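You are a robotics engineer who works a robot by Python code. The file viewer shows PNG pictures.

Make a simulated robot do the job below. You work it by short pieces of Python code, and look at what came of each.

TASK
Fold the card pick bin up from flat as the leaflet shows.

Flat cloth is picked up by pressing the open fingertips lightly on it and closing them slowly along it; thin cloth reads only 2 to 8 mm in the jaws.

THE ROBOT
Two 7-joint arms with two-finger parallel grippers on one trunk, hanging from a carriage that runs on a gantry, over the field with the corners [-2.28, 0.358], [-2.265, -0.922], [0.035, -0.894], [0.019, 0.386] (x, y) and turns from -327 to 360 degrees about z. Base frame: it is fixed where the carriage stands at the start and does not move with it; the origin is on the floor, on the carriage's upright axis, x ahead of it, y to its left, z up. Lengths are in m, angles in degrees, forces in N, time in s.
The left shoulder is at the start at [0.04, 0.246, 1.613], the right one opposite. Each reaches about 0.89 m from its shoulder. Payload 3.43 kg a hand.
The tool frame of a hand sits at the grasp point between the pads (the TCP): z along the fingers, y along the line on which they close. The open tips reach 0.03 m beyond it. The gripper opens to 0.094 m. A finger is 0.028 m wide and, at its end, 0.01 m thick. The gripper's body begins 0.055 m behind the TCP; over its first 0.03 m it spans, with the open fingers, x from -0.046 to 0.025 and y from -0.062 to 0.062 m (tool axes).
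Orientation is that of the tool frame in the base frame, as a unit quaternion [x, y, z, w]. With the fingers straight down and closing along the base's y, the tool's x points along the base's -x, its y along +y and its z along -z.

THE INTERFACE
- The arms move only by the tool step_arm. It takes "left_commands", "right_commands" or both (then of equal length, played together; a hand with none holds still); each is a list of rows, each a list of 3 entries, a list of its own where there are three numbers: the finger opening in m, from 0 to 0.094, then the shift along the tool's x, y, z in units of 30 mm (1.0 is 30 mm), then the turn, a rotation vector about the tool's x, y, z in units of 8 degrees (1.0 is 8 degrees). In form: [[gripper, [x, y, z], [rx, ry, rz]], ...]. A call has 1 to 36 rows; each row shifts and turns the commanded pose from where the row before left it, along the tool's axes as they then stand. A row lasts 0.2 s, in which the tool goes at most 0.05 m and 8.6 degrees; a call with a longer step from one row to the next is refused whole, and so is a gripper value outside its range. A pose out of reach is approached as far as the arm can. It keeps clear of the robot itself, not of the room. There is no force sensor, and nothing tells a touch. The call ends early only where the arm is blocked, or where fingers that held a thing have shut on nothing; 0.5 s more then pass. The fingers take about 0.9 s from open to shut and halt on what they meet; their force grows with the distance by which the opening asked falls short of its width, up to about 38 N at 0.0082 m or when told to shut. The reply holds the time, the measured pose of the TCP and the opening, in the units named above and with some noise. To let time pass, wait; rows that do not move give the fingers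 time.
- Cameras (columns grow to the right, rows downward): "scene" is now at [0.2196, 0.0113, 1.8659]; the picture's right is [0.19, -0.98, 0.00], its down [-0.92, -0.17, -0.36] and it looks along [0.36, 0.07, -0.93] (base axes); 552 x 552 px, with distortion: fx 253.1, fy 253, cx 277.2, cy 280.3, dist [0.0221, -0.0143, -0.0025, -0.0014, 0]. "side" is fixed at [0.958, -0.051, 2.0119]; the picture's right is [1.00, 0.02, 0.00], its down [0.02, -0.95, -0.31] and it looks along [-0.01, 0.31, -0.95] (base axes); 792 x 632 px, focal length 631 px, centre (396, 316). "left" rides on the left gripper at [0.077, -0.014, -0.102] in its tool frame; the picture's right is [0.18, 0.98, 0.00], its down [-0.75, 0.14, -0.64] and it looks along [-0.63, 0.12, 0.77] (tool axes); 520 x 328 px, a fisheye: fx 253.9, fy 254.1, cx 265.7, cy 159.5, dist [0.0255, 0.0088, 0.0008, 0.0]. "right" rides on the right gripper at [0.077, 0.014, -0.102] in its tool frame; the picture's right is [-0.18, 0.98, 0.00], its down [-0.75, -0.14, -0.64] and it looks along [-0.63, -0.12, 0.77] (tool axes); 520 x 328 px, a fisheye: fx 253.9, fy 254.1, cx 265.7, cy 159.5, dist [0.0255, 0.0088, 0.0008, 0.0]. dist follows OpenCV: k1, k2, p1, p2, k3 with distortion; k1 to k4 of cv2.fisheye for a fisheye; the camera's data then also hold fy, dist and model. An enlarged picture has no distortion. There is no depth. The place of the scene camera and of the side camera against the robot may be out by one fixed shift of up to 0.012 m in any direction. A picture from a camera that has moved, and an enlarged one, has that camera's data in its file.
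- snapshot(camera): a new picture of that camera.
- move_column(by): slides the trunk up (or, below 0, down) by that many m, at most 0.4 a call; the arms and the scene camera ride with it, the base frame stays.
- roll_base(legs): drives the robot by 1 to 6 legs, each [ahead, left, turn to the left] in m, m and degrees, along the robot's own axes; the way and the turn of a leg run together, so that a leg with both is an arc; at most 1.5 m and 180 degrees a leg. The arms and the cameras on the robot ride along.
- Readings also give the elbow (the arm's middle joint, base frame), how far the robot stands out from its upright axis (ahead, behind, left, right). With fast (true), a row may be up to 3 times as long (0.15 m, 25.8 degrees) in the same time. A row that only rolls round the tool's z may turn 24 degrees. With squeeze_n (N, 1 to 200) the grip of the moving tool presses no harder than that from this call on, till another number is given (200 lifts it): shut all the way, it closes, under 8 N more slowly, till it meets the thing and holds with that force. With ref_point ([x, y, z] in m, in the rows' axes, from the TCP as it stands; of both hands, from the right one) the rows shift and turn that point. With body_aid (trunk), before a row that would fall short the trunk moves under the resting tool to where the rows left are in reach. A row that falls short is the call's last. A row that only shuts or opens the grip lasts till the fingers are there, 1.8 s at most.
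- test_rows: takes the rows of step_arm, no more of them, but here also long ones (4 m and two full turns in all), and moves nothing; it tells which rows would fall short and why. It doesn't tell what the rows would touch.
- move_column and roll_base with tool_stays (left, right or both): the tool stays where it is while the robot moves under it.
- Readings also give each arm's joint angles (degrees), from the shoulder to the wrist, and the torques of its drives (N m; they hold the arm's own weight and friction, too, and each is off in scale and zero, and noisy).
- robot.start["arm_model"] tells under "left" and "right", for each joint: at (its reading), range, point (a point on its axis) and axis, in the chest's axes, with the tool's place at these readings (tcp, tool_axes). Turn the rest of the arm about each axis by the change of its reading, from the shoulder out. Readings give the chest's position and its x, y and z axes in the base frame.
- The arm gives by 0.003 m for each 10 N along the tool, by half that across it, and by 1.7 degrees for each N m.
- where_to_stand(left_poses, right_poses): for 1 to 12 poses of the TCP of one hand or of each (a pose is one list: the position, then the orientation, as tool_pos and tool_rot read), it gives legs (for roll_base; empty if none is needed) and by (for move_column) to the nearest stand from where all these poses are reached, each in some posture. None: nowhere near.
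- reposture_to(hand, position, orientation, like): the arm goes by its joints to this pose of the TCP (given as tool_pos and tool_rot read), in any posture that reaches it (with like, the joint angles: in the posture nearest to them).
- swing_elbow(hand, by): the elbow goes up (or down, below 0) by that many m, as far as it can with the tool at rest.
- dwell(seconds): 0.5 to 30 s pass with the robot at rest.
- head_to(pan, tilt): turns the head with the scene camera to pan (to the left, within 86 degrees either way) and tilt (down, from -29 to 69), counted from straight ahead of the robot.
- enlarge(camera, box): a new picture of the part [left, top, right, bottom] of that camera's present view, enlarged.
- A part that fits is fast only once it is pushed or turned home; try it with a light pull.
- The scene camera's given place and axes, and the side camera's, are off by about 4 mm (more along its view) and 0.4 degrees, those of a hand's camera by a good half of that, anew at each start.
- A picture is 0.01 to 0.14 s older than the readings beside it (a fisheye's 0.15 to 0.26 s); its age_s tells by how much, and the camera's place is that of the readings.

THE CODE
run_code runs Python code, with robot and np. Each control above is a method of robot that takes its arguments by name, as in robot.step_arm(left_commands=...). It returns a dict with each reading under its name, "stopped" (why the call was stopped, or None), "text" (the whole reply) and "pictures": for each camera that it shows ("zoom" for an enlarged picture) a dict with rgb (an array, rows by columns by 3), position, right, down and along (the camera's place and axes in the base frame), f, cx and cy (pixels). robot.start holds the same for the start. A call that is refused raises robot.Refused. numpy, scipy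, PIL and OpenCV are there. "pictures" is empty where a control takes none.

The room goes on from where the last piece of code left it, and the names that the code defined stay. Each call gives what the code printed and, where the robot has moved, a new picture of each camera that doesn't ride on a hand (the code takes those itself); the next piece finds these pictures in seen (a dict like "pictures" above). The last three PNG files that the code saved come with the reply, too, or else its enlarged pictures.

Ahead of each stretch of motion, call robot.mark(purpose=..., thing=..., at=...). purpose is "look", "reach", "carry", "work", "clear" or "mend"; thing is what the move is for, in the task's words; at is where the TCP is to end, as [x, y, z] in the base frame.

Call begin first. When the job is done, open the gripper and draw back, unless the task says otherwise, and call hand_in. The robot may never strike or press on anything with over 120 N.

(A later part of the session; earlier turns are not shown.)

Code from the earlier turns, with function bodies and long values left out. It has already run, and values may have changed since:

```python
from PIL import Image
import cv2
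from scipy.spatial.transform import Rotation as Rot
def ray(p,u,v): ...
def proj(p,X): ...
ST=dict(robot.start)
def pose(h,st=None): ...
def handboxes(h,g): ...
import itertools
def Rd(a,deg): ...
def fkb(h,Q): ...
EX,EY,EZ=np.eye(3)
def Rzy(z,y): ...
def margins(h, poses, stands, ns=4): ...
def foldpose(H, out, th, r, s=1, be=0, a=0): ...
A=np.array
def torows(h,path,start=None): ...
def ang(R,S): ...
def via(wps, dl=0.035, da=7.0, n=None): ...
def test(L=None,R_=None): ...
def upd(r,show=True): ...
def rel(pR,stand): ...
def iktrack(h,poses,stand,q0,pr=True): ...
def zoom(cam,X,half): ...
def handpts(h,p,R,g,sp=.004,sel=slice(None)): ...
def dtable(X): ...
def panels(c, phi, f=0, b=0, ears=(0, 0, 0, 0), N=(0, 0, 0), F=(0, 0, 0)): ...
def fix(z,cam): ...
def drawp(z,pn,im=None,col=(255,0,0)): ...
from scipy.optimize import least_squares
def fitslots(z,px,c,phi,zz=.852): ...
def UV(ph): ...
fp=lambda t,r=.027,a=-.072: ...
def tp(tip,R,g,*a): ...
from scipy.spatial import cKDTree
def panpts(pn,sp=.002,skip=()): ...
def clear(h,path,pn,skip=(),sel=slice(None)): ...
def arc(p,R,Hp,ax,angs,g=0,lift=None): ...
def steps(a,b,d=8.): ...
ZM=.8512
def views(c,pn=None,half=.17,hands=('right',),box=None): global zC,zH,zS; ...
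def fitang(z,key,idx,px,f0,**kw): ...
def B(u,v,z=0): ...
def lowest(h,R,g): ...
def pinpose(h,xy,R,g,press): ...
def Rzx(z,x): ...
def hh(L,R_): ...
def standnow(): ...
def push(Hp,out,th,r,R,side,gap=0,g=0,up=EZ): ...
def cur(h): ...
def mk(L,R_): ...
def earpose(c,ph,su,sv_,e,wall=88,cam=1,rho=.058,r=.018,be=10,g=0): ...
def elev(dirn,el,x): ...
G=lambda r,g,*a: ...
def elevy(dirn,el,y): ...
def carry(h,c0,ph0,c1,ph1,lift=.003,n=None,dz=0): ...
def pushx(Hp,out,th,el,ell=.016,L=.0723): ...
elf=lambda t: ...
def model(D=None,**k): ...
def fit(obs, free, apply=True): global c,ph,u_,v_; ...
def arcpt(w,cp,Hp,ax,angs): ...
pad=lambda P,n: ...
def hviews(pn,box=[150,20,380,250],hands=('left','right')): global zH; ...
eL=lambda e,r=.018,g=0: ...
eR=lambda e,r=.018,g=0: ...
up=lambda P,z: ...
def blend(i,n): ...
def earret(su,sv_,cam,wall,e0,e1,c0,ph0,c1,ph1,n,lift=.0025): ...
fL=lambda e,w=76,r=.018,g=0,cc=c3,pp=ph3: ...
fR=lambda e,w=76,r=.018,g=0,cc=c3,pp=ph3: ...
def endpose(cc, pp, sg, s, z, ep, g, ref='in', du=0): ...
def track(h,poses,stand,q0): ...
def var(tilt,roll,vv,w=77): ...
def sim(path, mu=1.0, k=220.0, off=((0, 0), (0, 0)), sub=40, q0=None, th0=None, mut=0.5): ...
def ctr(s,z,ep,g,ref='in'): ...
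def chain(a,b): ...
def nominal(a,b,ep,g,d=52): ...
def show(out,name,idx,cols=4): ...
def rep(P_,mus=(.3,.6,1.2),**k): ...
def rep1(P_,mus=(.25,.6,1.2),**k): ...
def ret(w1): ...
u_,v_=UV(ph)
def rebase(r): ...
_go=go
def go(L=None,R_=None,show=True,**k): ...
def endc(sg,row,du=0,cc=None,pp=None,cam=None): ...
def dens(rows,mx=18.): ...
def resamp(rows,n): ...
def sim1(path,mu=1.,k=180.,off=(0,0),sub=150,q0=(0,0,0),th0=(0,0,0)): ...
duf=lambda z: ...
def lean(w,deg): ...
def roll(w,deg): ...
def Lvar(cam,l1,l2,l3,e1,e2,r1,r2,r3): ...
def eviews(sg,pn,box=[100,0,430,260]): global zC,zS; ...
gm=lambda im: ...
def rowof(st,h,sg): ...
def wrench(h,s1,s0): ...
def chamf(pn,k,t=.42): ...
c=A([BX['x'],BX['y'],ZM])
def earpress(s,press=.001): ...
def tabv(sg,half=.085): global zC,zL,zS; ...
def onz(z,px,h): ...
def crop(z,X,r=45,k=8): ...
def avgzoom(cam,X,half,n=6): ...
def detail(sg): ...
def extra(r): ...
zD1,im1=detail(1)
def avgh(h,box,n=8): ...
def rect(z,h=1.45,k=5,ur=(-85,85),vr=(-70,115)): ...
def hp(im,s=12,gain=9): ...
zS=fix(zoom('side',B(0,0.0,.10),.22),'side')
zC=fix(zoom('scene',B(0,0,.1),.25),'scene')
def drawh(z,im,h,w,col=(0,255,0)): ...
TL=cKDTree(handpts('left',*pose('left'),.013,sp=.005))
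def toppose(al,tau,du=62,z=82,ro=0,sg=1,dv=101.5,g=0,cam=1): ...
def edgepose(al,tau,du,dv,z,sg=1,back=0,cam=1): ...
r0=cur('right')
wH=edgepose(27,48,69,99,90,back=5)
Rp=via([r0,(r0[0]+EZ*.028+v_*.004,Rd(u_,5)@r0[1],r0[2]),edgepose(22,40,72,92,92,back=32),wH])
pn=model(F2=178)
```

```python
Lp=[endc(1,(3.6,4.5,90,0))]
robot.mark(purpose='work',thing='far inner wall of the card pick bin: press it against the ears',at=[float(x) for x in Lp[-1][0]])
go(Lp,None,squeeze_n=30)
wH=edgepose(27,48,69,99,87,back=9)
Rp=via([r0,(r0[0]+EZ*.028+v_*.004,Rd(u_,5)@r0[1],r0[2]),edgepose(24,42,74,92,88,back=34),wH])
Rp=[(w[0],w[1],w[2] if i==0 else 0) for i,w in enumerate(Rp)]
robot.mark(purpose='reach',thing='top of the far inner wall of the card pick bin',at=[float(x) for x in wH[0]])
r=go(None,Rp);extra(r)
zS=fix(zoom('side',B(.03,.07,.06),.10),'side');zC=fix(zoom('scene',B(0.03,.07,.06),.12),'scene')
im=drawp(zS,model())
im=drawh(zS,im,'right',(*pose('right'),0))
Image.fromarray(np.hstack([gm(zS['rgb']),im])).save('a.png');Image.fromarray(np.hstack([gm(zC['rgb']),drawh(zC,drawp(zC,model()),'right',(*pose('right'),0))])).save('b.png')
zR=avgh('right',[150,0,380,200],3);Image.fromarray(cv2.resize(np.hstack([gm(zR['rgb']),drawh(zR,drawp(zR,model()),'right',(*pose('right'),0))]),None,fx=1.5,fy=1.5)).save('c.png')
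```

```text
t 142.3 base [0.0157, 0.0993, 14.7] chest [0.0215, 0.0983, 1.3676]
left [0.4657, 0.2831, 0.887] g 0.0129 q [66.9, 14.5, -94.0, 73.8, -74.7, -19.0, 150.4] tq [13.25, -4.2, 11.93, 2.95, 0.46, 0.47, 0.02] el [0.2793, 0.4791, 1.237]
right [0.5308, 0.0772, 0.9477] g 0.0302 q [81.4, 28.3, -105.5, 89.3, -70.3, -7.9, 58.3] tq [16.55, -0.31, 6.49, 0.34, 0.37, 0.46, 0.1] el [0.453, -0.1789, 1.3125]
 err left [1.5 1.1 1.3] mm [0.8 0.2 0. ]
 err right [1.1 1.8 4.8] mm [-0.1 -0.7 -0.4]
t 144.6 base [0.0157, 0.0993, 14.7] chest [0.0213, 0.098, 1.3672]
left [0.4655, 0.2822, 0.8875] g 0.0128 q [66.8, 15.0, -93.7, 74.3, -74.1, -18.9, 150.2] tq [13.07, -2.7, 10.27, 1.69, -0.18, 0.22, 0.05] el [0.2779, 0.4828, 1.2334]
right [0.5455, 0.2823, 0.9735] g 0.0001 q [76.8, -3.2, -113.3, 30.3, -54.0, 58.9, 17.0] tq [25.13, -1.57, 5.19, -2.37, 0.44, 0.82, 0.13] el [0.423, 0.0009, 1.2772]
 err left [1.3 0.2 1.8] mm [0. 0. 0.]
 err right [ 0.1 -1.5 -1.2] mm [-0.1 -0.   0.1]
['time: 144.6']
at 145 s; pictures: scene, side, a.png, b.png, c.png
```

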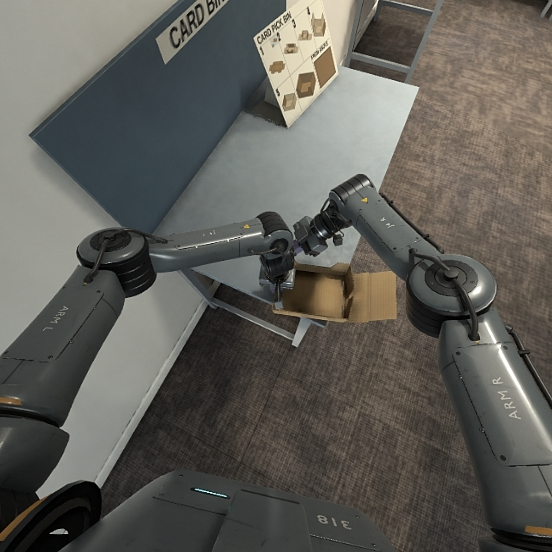

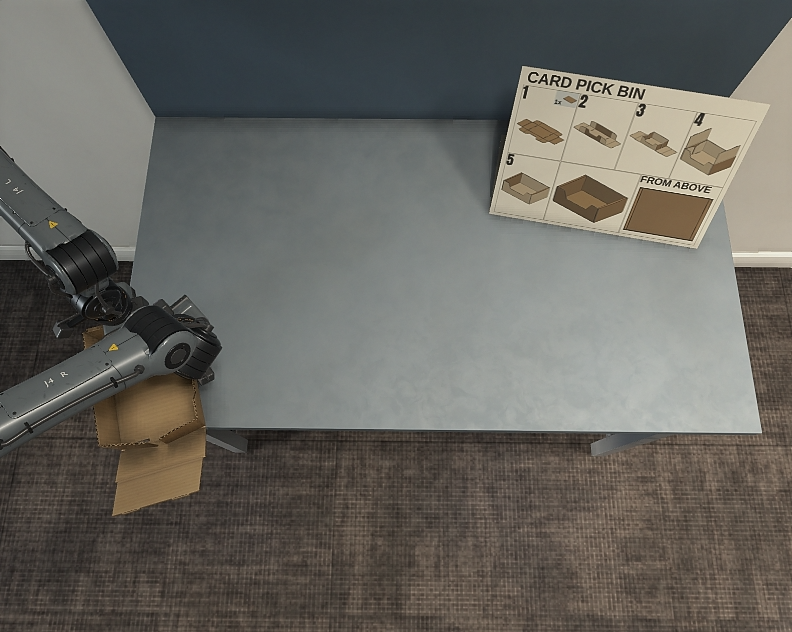

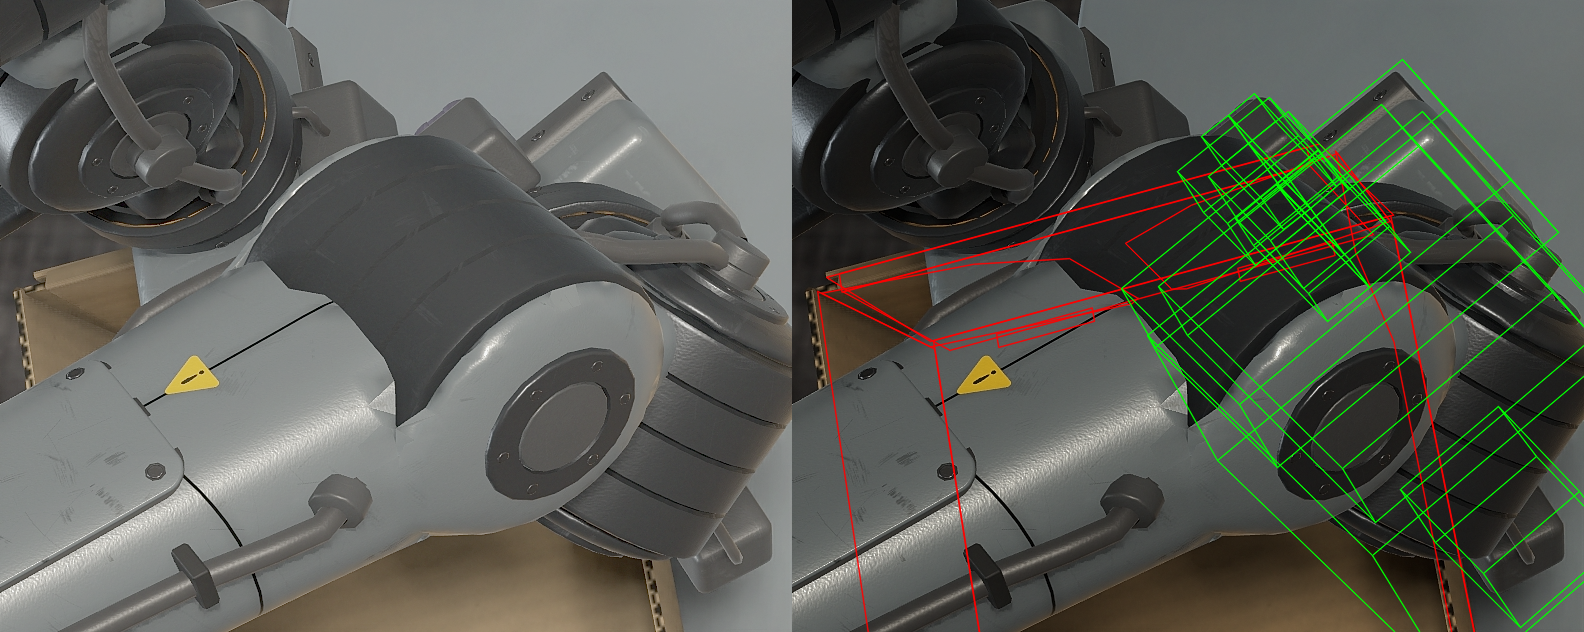

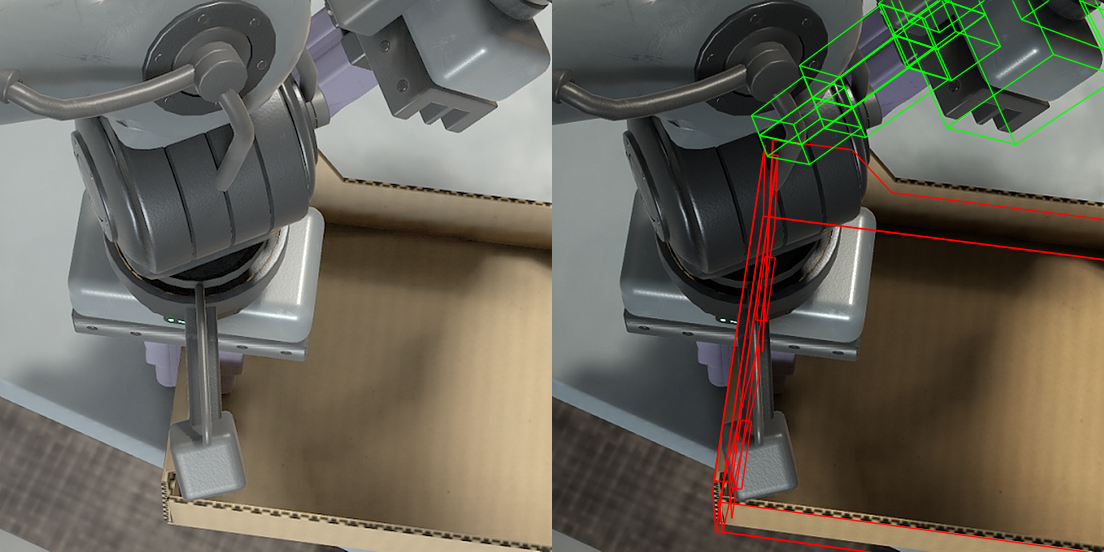

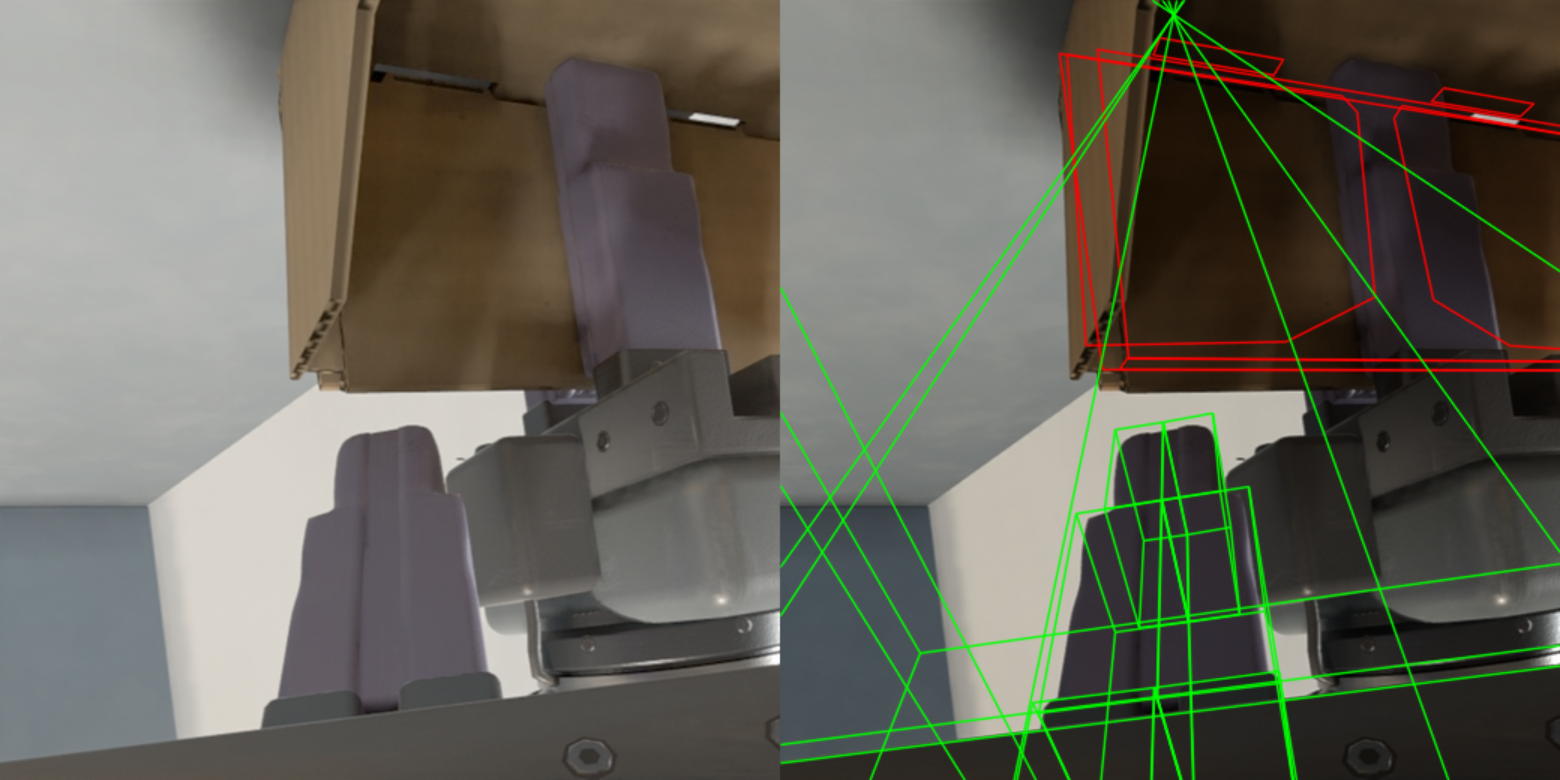

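```python
zR=avgh('right',[225,0,385,130],6);Image.fromarray(cv2.resize(gm(gm(zR['rgb'])),None,fx=2.5,fy=2.5,interpolation=cv2.INTER_CUBIC)).save('a.png')
zR2=avgh('right',[230,70,300,130],6);Image.fromarray(cv2.resize(gm(gm(zR2['rgb'])),None,fx=2,fy=2,interpolation=cv2.INTER_CUBIC)).save('b.png')
def tabsR():
    return np.hstack([gm(gm(avgh('right',bx,6)['rgb'])) for bx in([245,0,305,45],[335,5,395,50])])
tb0=tabsR();Image.fromarray(cv2.resize(tb0,None,fx=1.5,fy=1.5)).save('c.png')
```

```text
at 145 s; pictures: a.png, b.png, c.png
```

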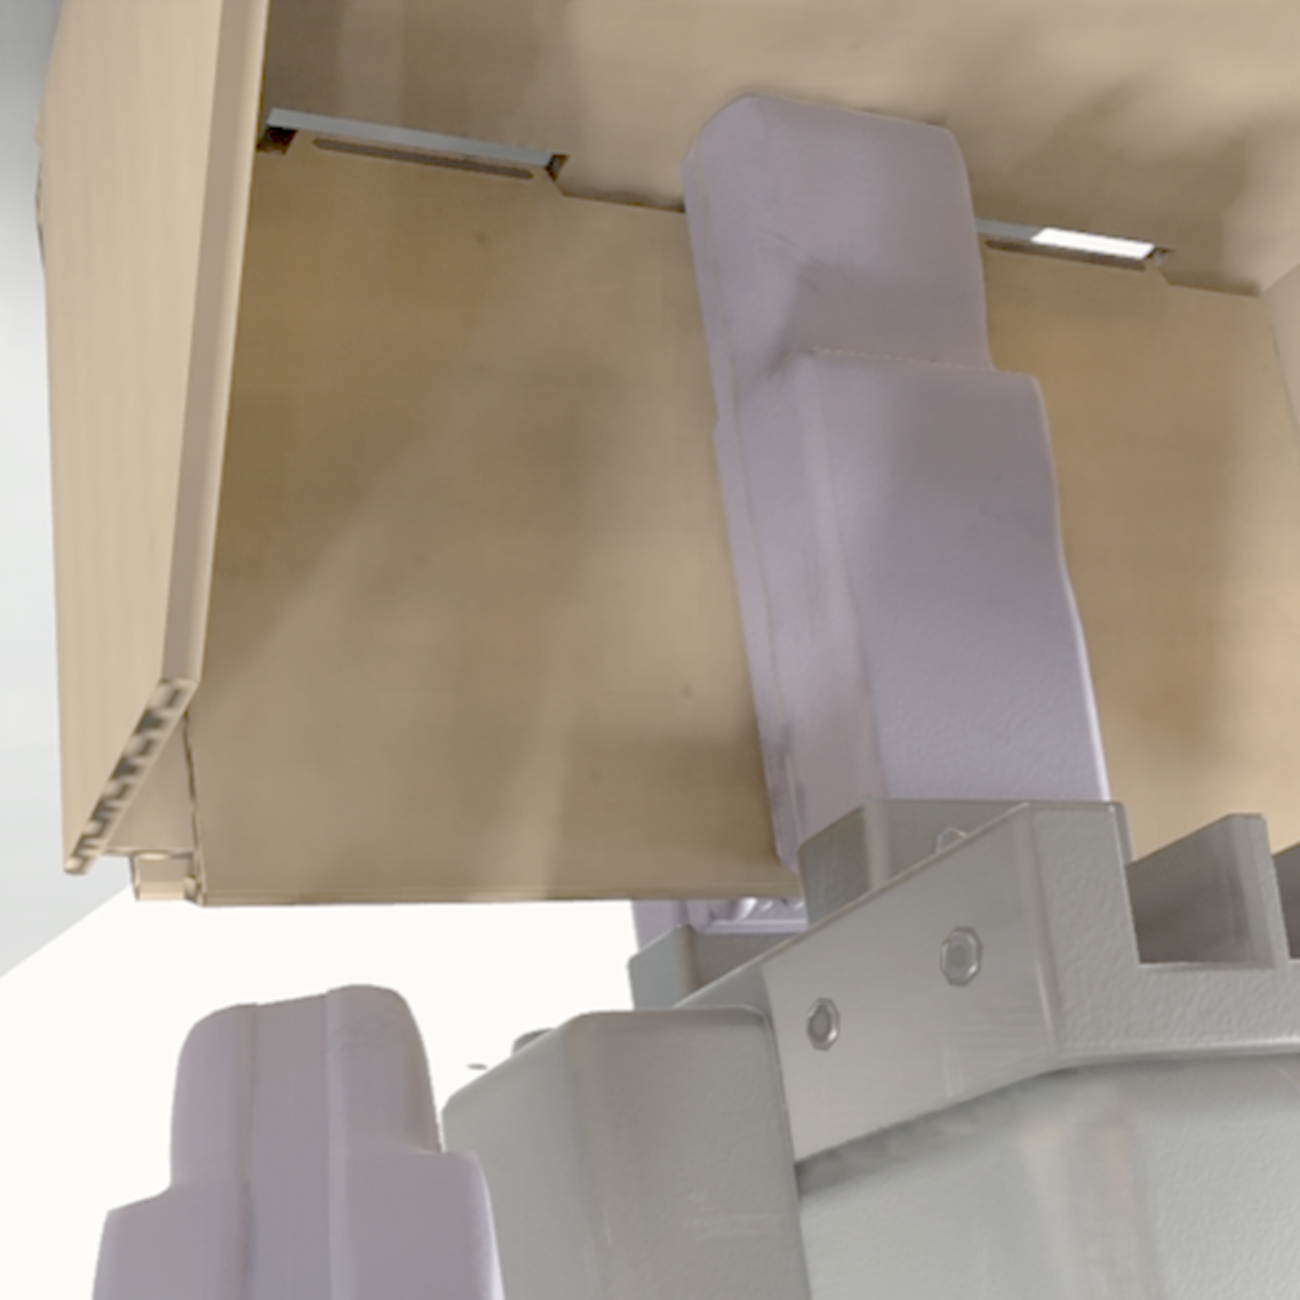

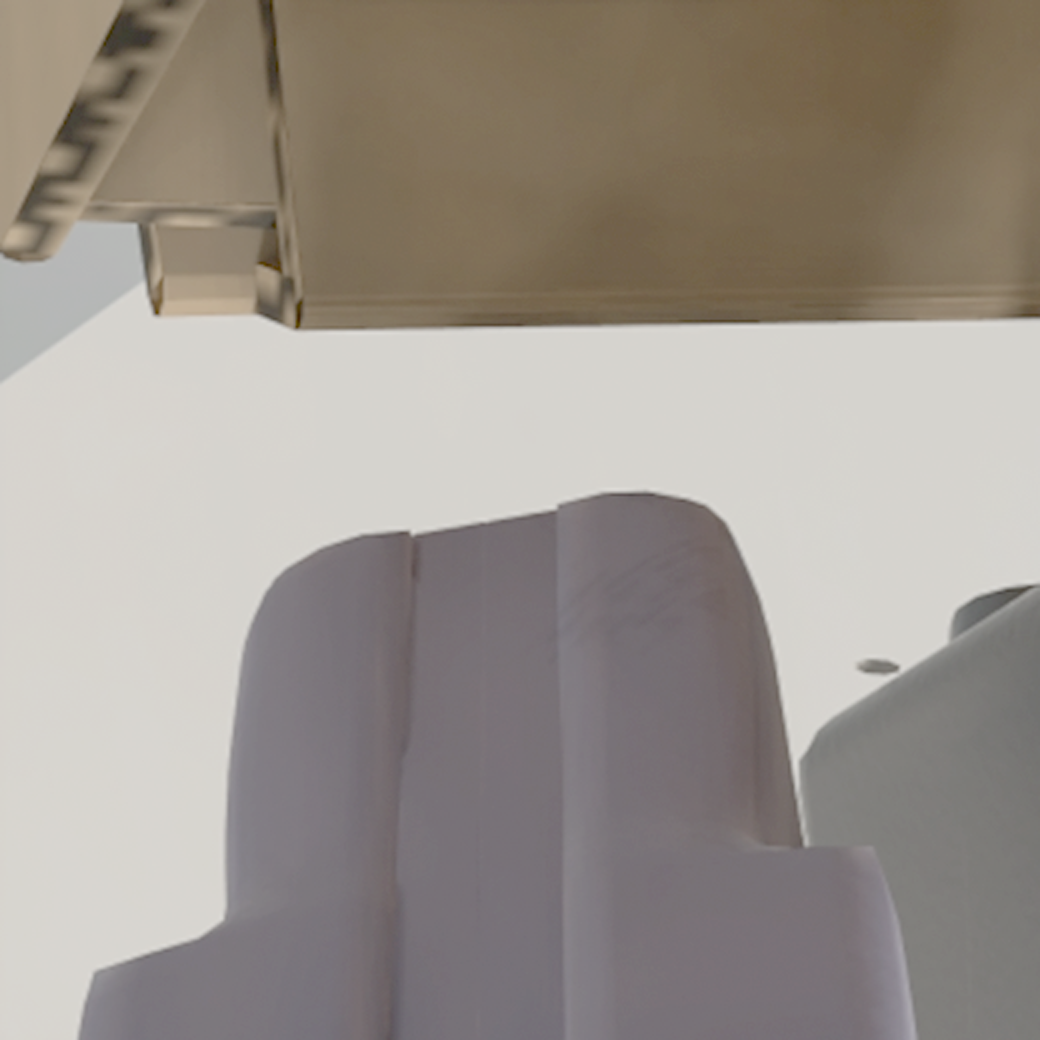

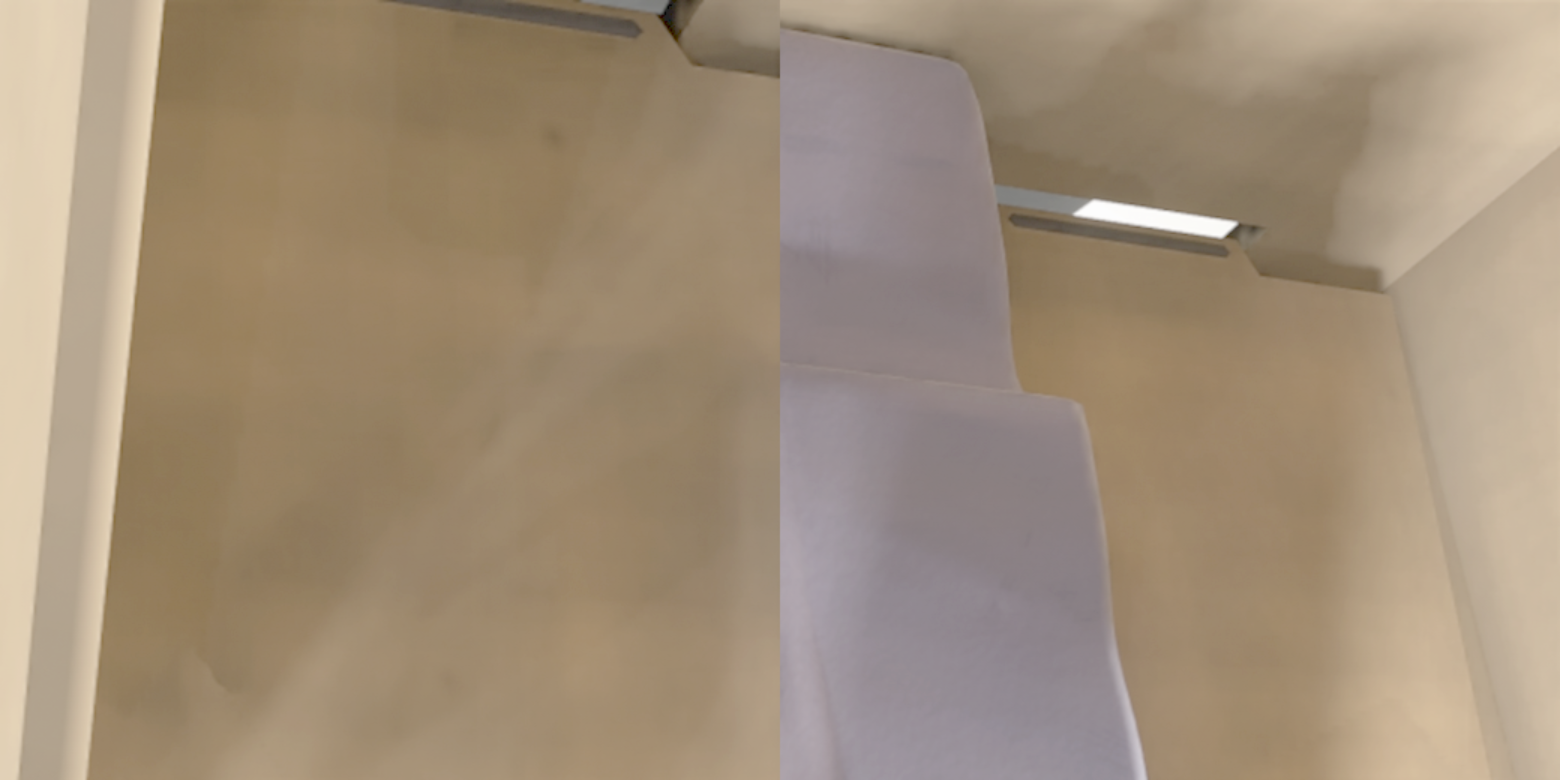

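```python
def pnp(z,obs,sc,wr=1.):
    X=A([o[1] for o in obs],float)/1000;q=A([o[0] for o in obs],float)/sc;M=np.stack([u_,v_,EZ],1);X0=X.mean(0)
    f=lambda x,X:c+((X-X0)@Rot.from_rotvec(np.radians(x[3:])).as_matrix().T+X0+x[:3]/1000)@M.T
    s=least_squares(lambda x:np.r_[(proj(z,f(x,X))-q).ravel(),wr*x[3:]],np.zeros(6));print('shift mm/deg',s.x.round(1),'res px',s.fun.round(1));return lambda P:f(s.x,A([P],float)/1000)[0]
obs=[((272,108),(56.5,99.5,1.45)),((569,156),(24.5,99.5,1.45)),((1176,251),(-56.5,99.5,1.45)),((1257,296),(-71,100.4,5.4)),((205,893),(73.7,100.6,76.4)),((137,890),(78,106.5,74)),((180,681),(82,70,72.1)),((78,865),(82,105,72.1))]
Tf=pnp(zR,obs,2.5)
loc=lambda X:(A([(X-c)@u_,(X-c)@v_,X[2]-ZM])*1000).round(1)
print('top inner edge',loc(Tf((66,102,78))))
p,R=pose('right');E=p+R@[.0135,0,.030];print('edge',loc(E),proj(zR,E)*2.5)
o,d=ray(zR,292/2.5,1000/2.5);d=d/np.linalg.norm(d);print('edge seen',loc(o+d*np.linalg.norm(E-o)))
```

```text
shift mm/deg [ 0.9  3.2  2.9 -0.9 -0.1  0.5] res px [-1.9  1.  -1.6 -0.  -0.7 -1.   3.   1.4 -4.4 -0.8 -2.9 -0.3  3.6  0.3  4.2 -0.6 -0.9 -0.1  0.5]
top inner edge [ 66.8 106.1  80.9]
edge [71.5 91.8 92.2] [[291.2838 982.5623]]
edge seen [71.5 92.3 93.5]
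at 145 s; pictures: none, as the robot has not moved
```

```python
Rp=[edgepose(27,48,69,104,83),edgepose(27,48,69,105,78),edgepose(27,48,69,106,68),edgepose(27,48,69,106,67)]
Lp=[endc(1,(3.6,4.5,90,0))]
s0=dict(ST)
robot.mark(purpose='work',thing='top of the far inner wall: press its tabs into the slots',at=[float(x) for x in Rp[-1][0]])
test(Lp,Rp)
r=_go(Lp,Rp,squeeze_n=16);extra(r)
wrench('right',ST,s0);wrench('left',ST,s0)
p,R=pose('right');print('edge',loc(p+R@[.0135,0,.030]))
zR=avgh('right',[225,0,405,140],6);Image.fromarray(cv2.resize(gm(gm(zR['rgb'])),None,fx=2.5,fy=2.5,interpolation=cv2.INTER_CUBIC)).save('a.png')
zR2=avgh('right',[230,70,300,130],6);Image.fromarray(cv2.resize(gm(gm(zR2['rgb'])),None,fx=2,fy=2,interpolation=cv2.INTER_CUBIC)).save('b.png')
zD3,im3=detail(1);Image.fromarray(np.vstack([im1,im3])).save('c.png')
```

```text
rows [4, 4] every row is in reach
t 146.4 base [0.0157, 0.0994, 14.7] chest [0.0215, 0.0988, 1.3671]
left [0.4656, 0.2825, 0.8872] g 0.0131 q [66.7, 14.5, -93.6, 73.3, -74.6, -18.1, 149.9] tq [16.07, -4.31, 13.9, 3.78, 0.48, -0.16, -0.04] el [0.281, 0.4804, 1.2337]
right [0.5417, 0.2979, 0.9564] g 0.0001 q [74.3, -7.6, -118.9, 24.0, -47.2, 64.0, 21.3] tq [15.18, 0.39, 0.15, -2.3, -0.53, -1.95, 0.01] el [0.41, 0.0236, 1.2644]
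 err left [1.4 0.5 1.5] mm [-0.1  0.7  0.1]
 err right [3.1 2.7 7.7] mm [0.5 0.4 0.2]
['time: 146.4']
push u,v,z 1.4 0.3 -18.7 [0.9205]
push u,v,z -1.9 -2.5 -18.0 [0.4357]
push u,v,z 1.1 -1.7 8.0 [1.3538]
push u,v,z 1.4 -2.9 8.0 [1.0485]
edge [ 72.5 108.2  75.2]
at 146 s; pictures: scene, side, a.png, b.png, c.png
```

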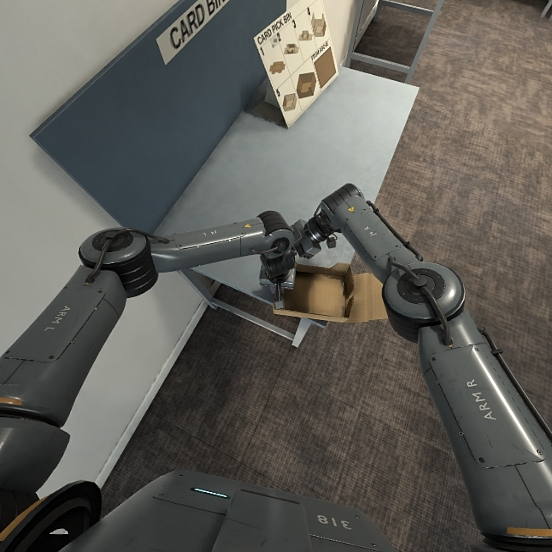

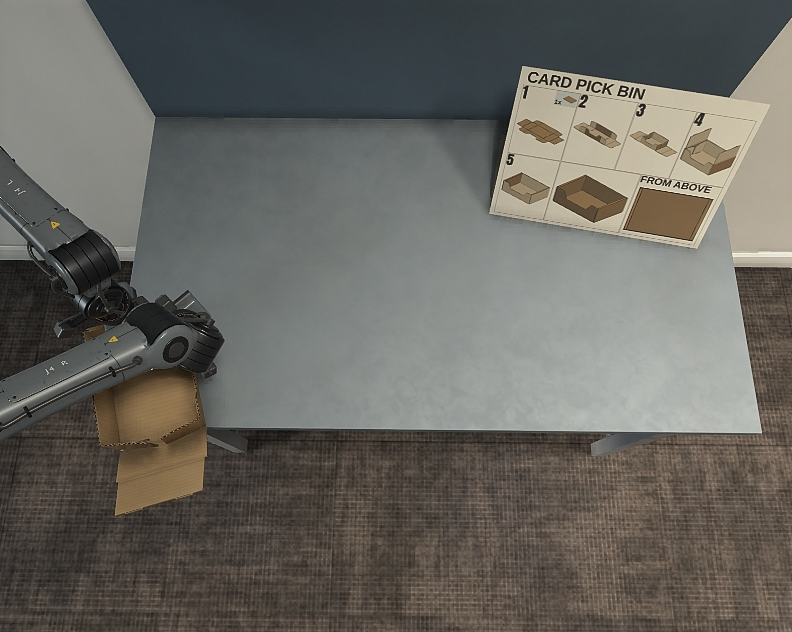

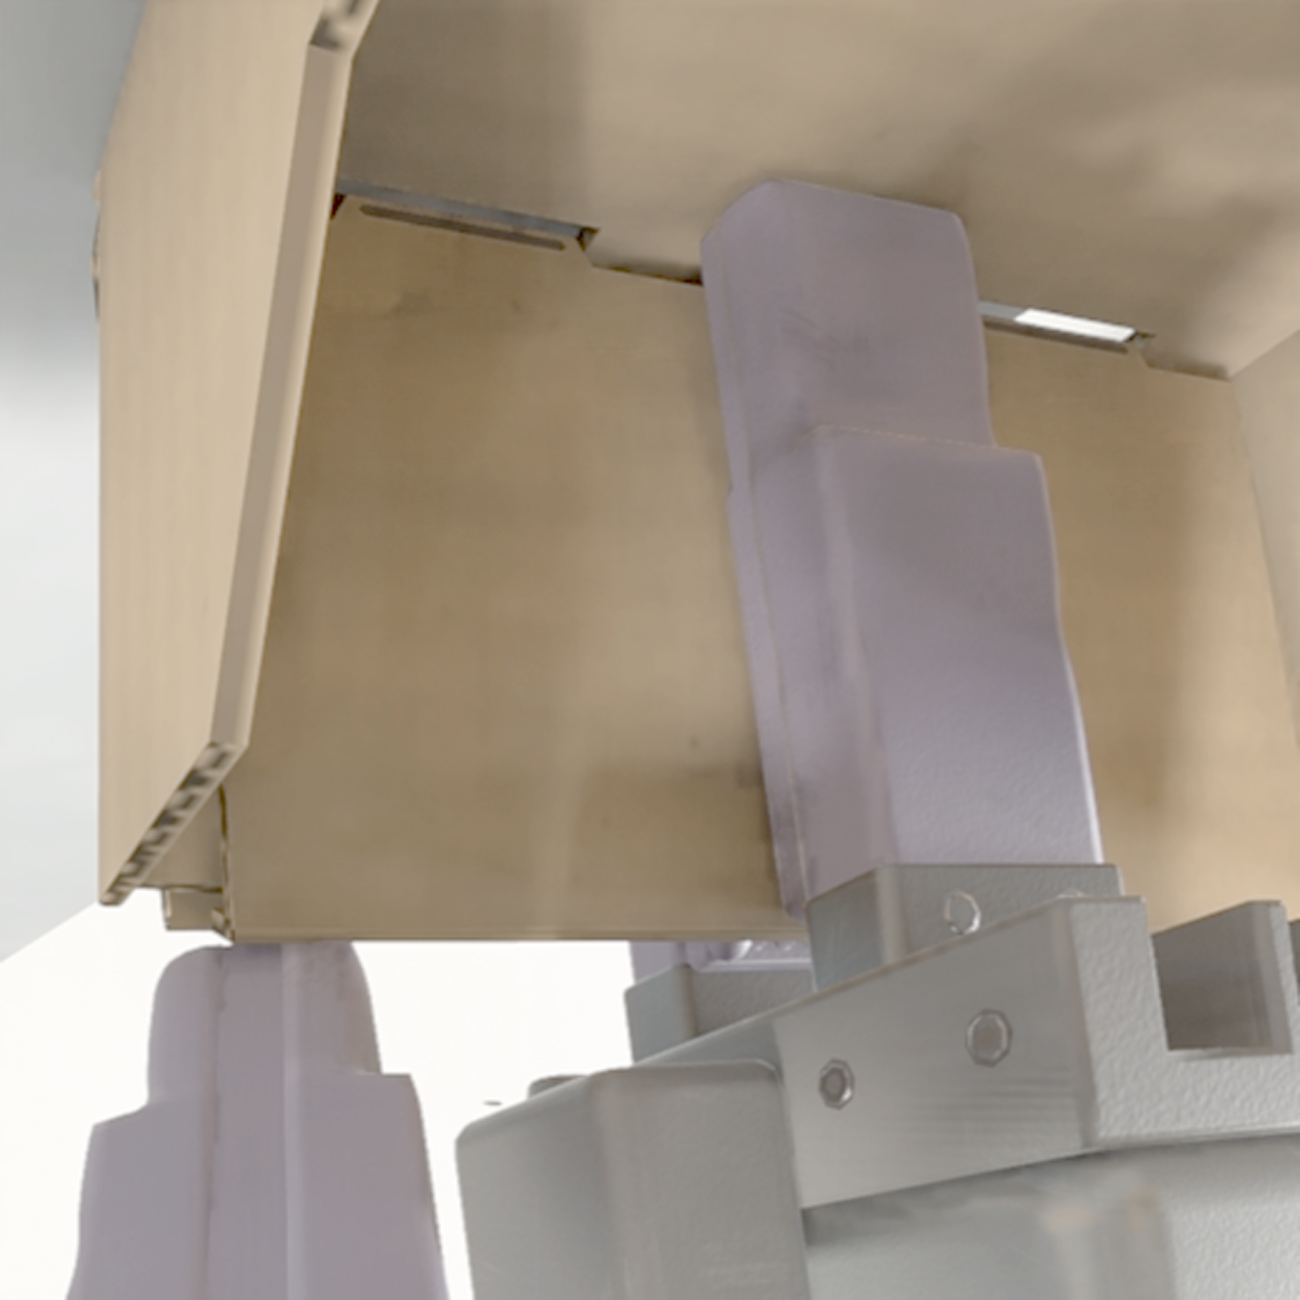

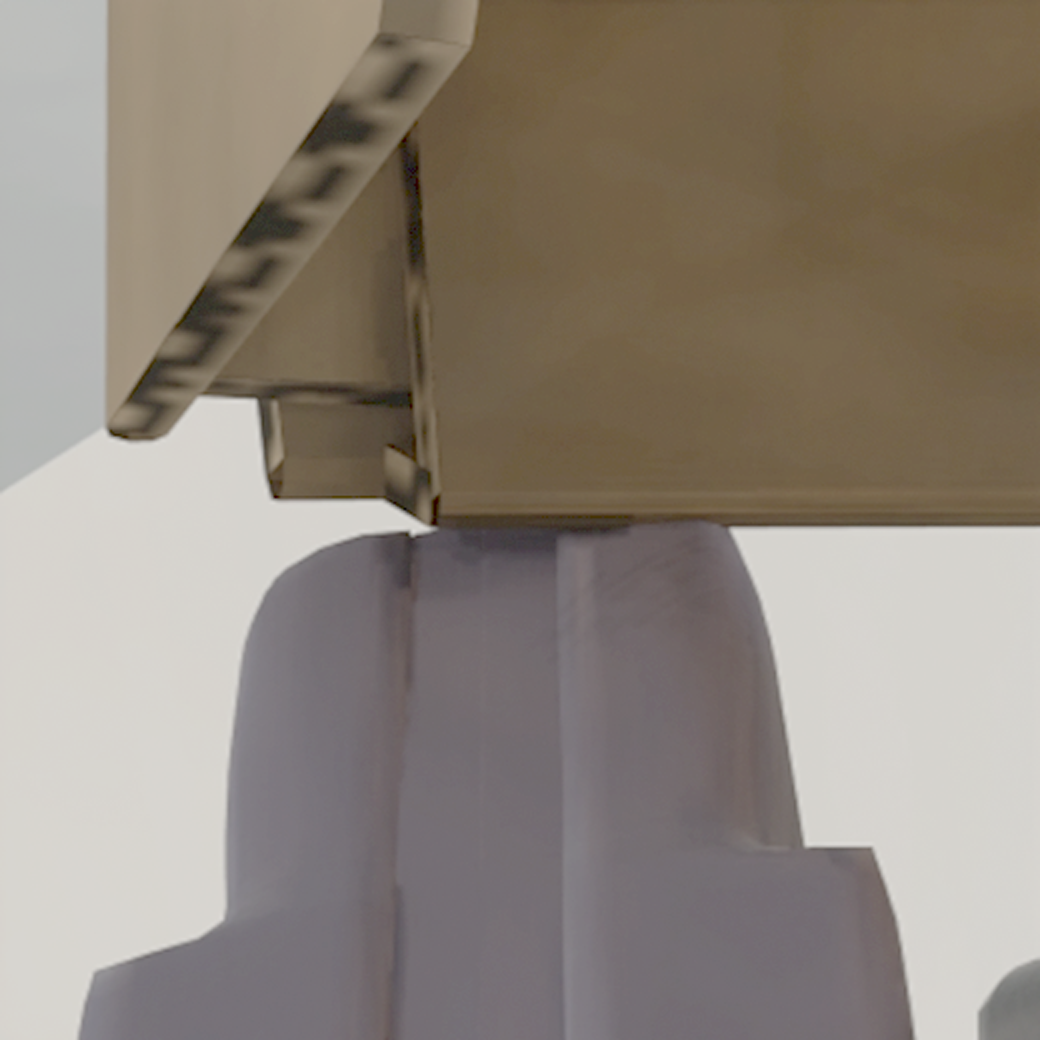

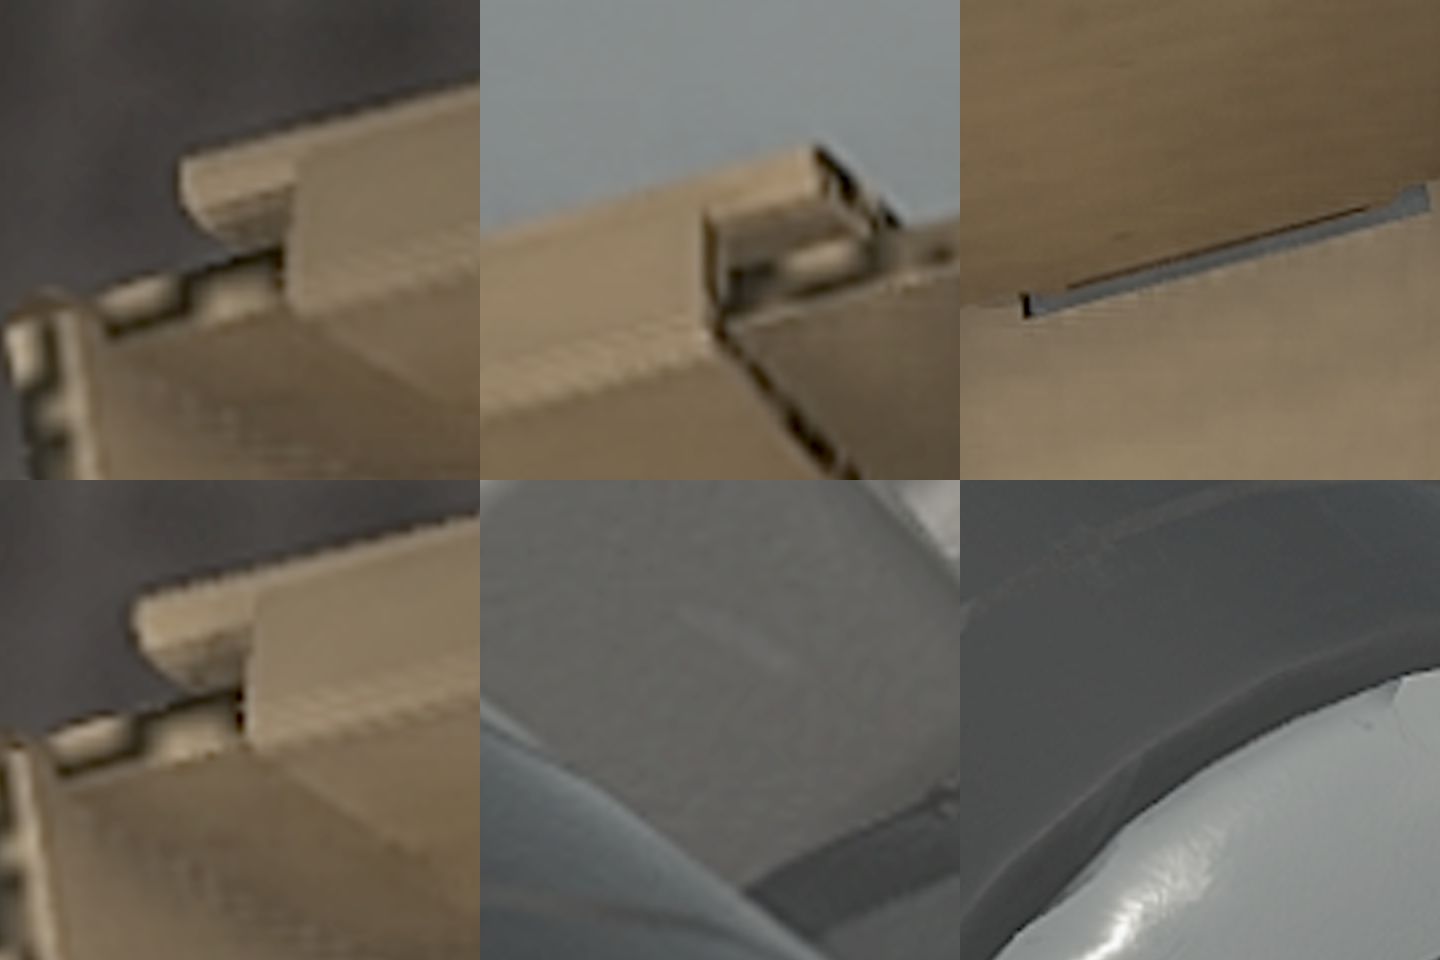

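```python
obs=[((599,229),(24.5,99.5,1.45)),((1157,335),(-56.5,99.5,1.45)),((1227,380),(-71,100.4,5.4)),((236,927),(73.7,100.6,76.4)),((169,920),(78,106.5,74)),((228,744),(82,70,72.1)),((114,897),(82,105,72.1)),((330,48),(79.7,50,38.4))]
Tf=pnp(zR,obs,2.5)
print('top inner edge',loc(Tf((66,102,78))),'front corner',loc(Tf((77,108,0))),'mid',loc(Tf((0,108,0))))
for zz in(1.45,3,5): print(zz,proj(zR,A([Tf((10,90,zz)),Tf((-10,90,zz))]))*2.5)
print(rowof(ST,'left',1))
zC=avgzoom('scene',B(-.03,.105,.02),.08,6);Image.fromarray(cv2.resize(gm(zC['rgb']),None,fx=2,fy=2,interpolation=cv2.INTER_CUBIC)).save('a.png')
zL=avgh('left',[215,0,365,150],4);Image.fromarray(cv2.resize(gm(gm(zL['rgb'])),None,fx=2,fy=2,interpolation=cv2.INTER_CUBIC)).save('b.png')
zz=robot.snapshot(camera='right')['pictures']['right'];Image.fromarray(cv2.resize(gm(zz['rgb'])[::-1,::-1],None,fx=2.5,fy=2.5,interpolation=cv2.INTER_CUBIC)).save('c.png')
```

```text
shift mm/deg [ 1.   1.5  0.6 -0.4  1.7  0.2] res px [-1.4 -1.2 -1.2 -0.7  2.7  1.5 -4.5  0.5 -3.3  0.9  5.4 -2.   3.2  0.1 -1.5  1.1 -0.4  1.7  0.2]
top inner edge [ 68.  103.9  77.6] front corner [ 76.7 109.3  -0.7] mid [ -0.3 109.1   1.5]
1.45 [[766.9699 179.8782]
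 [919.1506 212.5175]]
3 [[768.7229 194.4415]
 [920.881  226.4584]]
5 [[770.9868 213.2487]
 [923.1154 244.4611]]
(array([ 3.5121,  6.0022, 90.1045, 13.1   ]), np.float64(1.0824324915518055))
at 146 s; pictures: a.png, b.png, c.png
```

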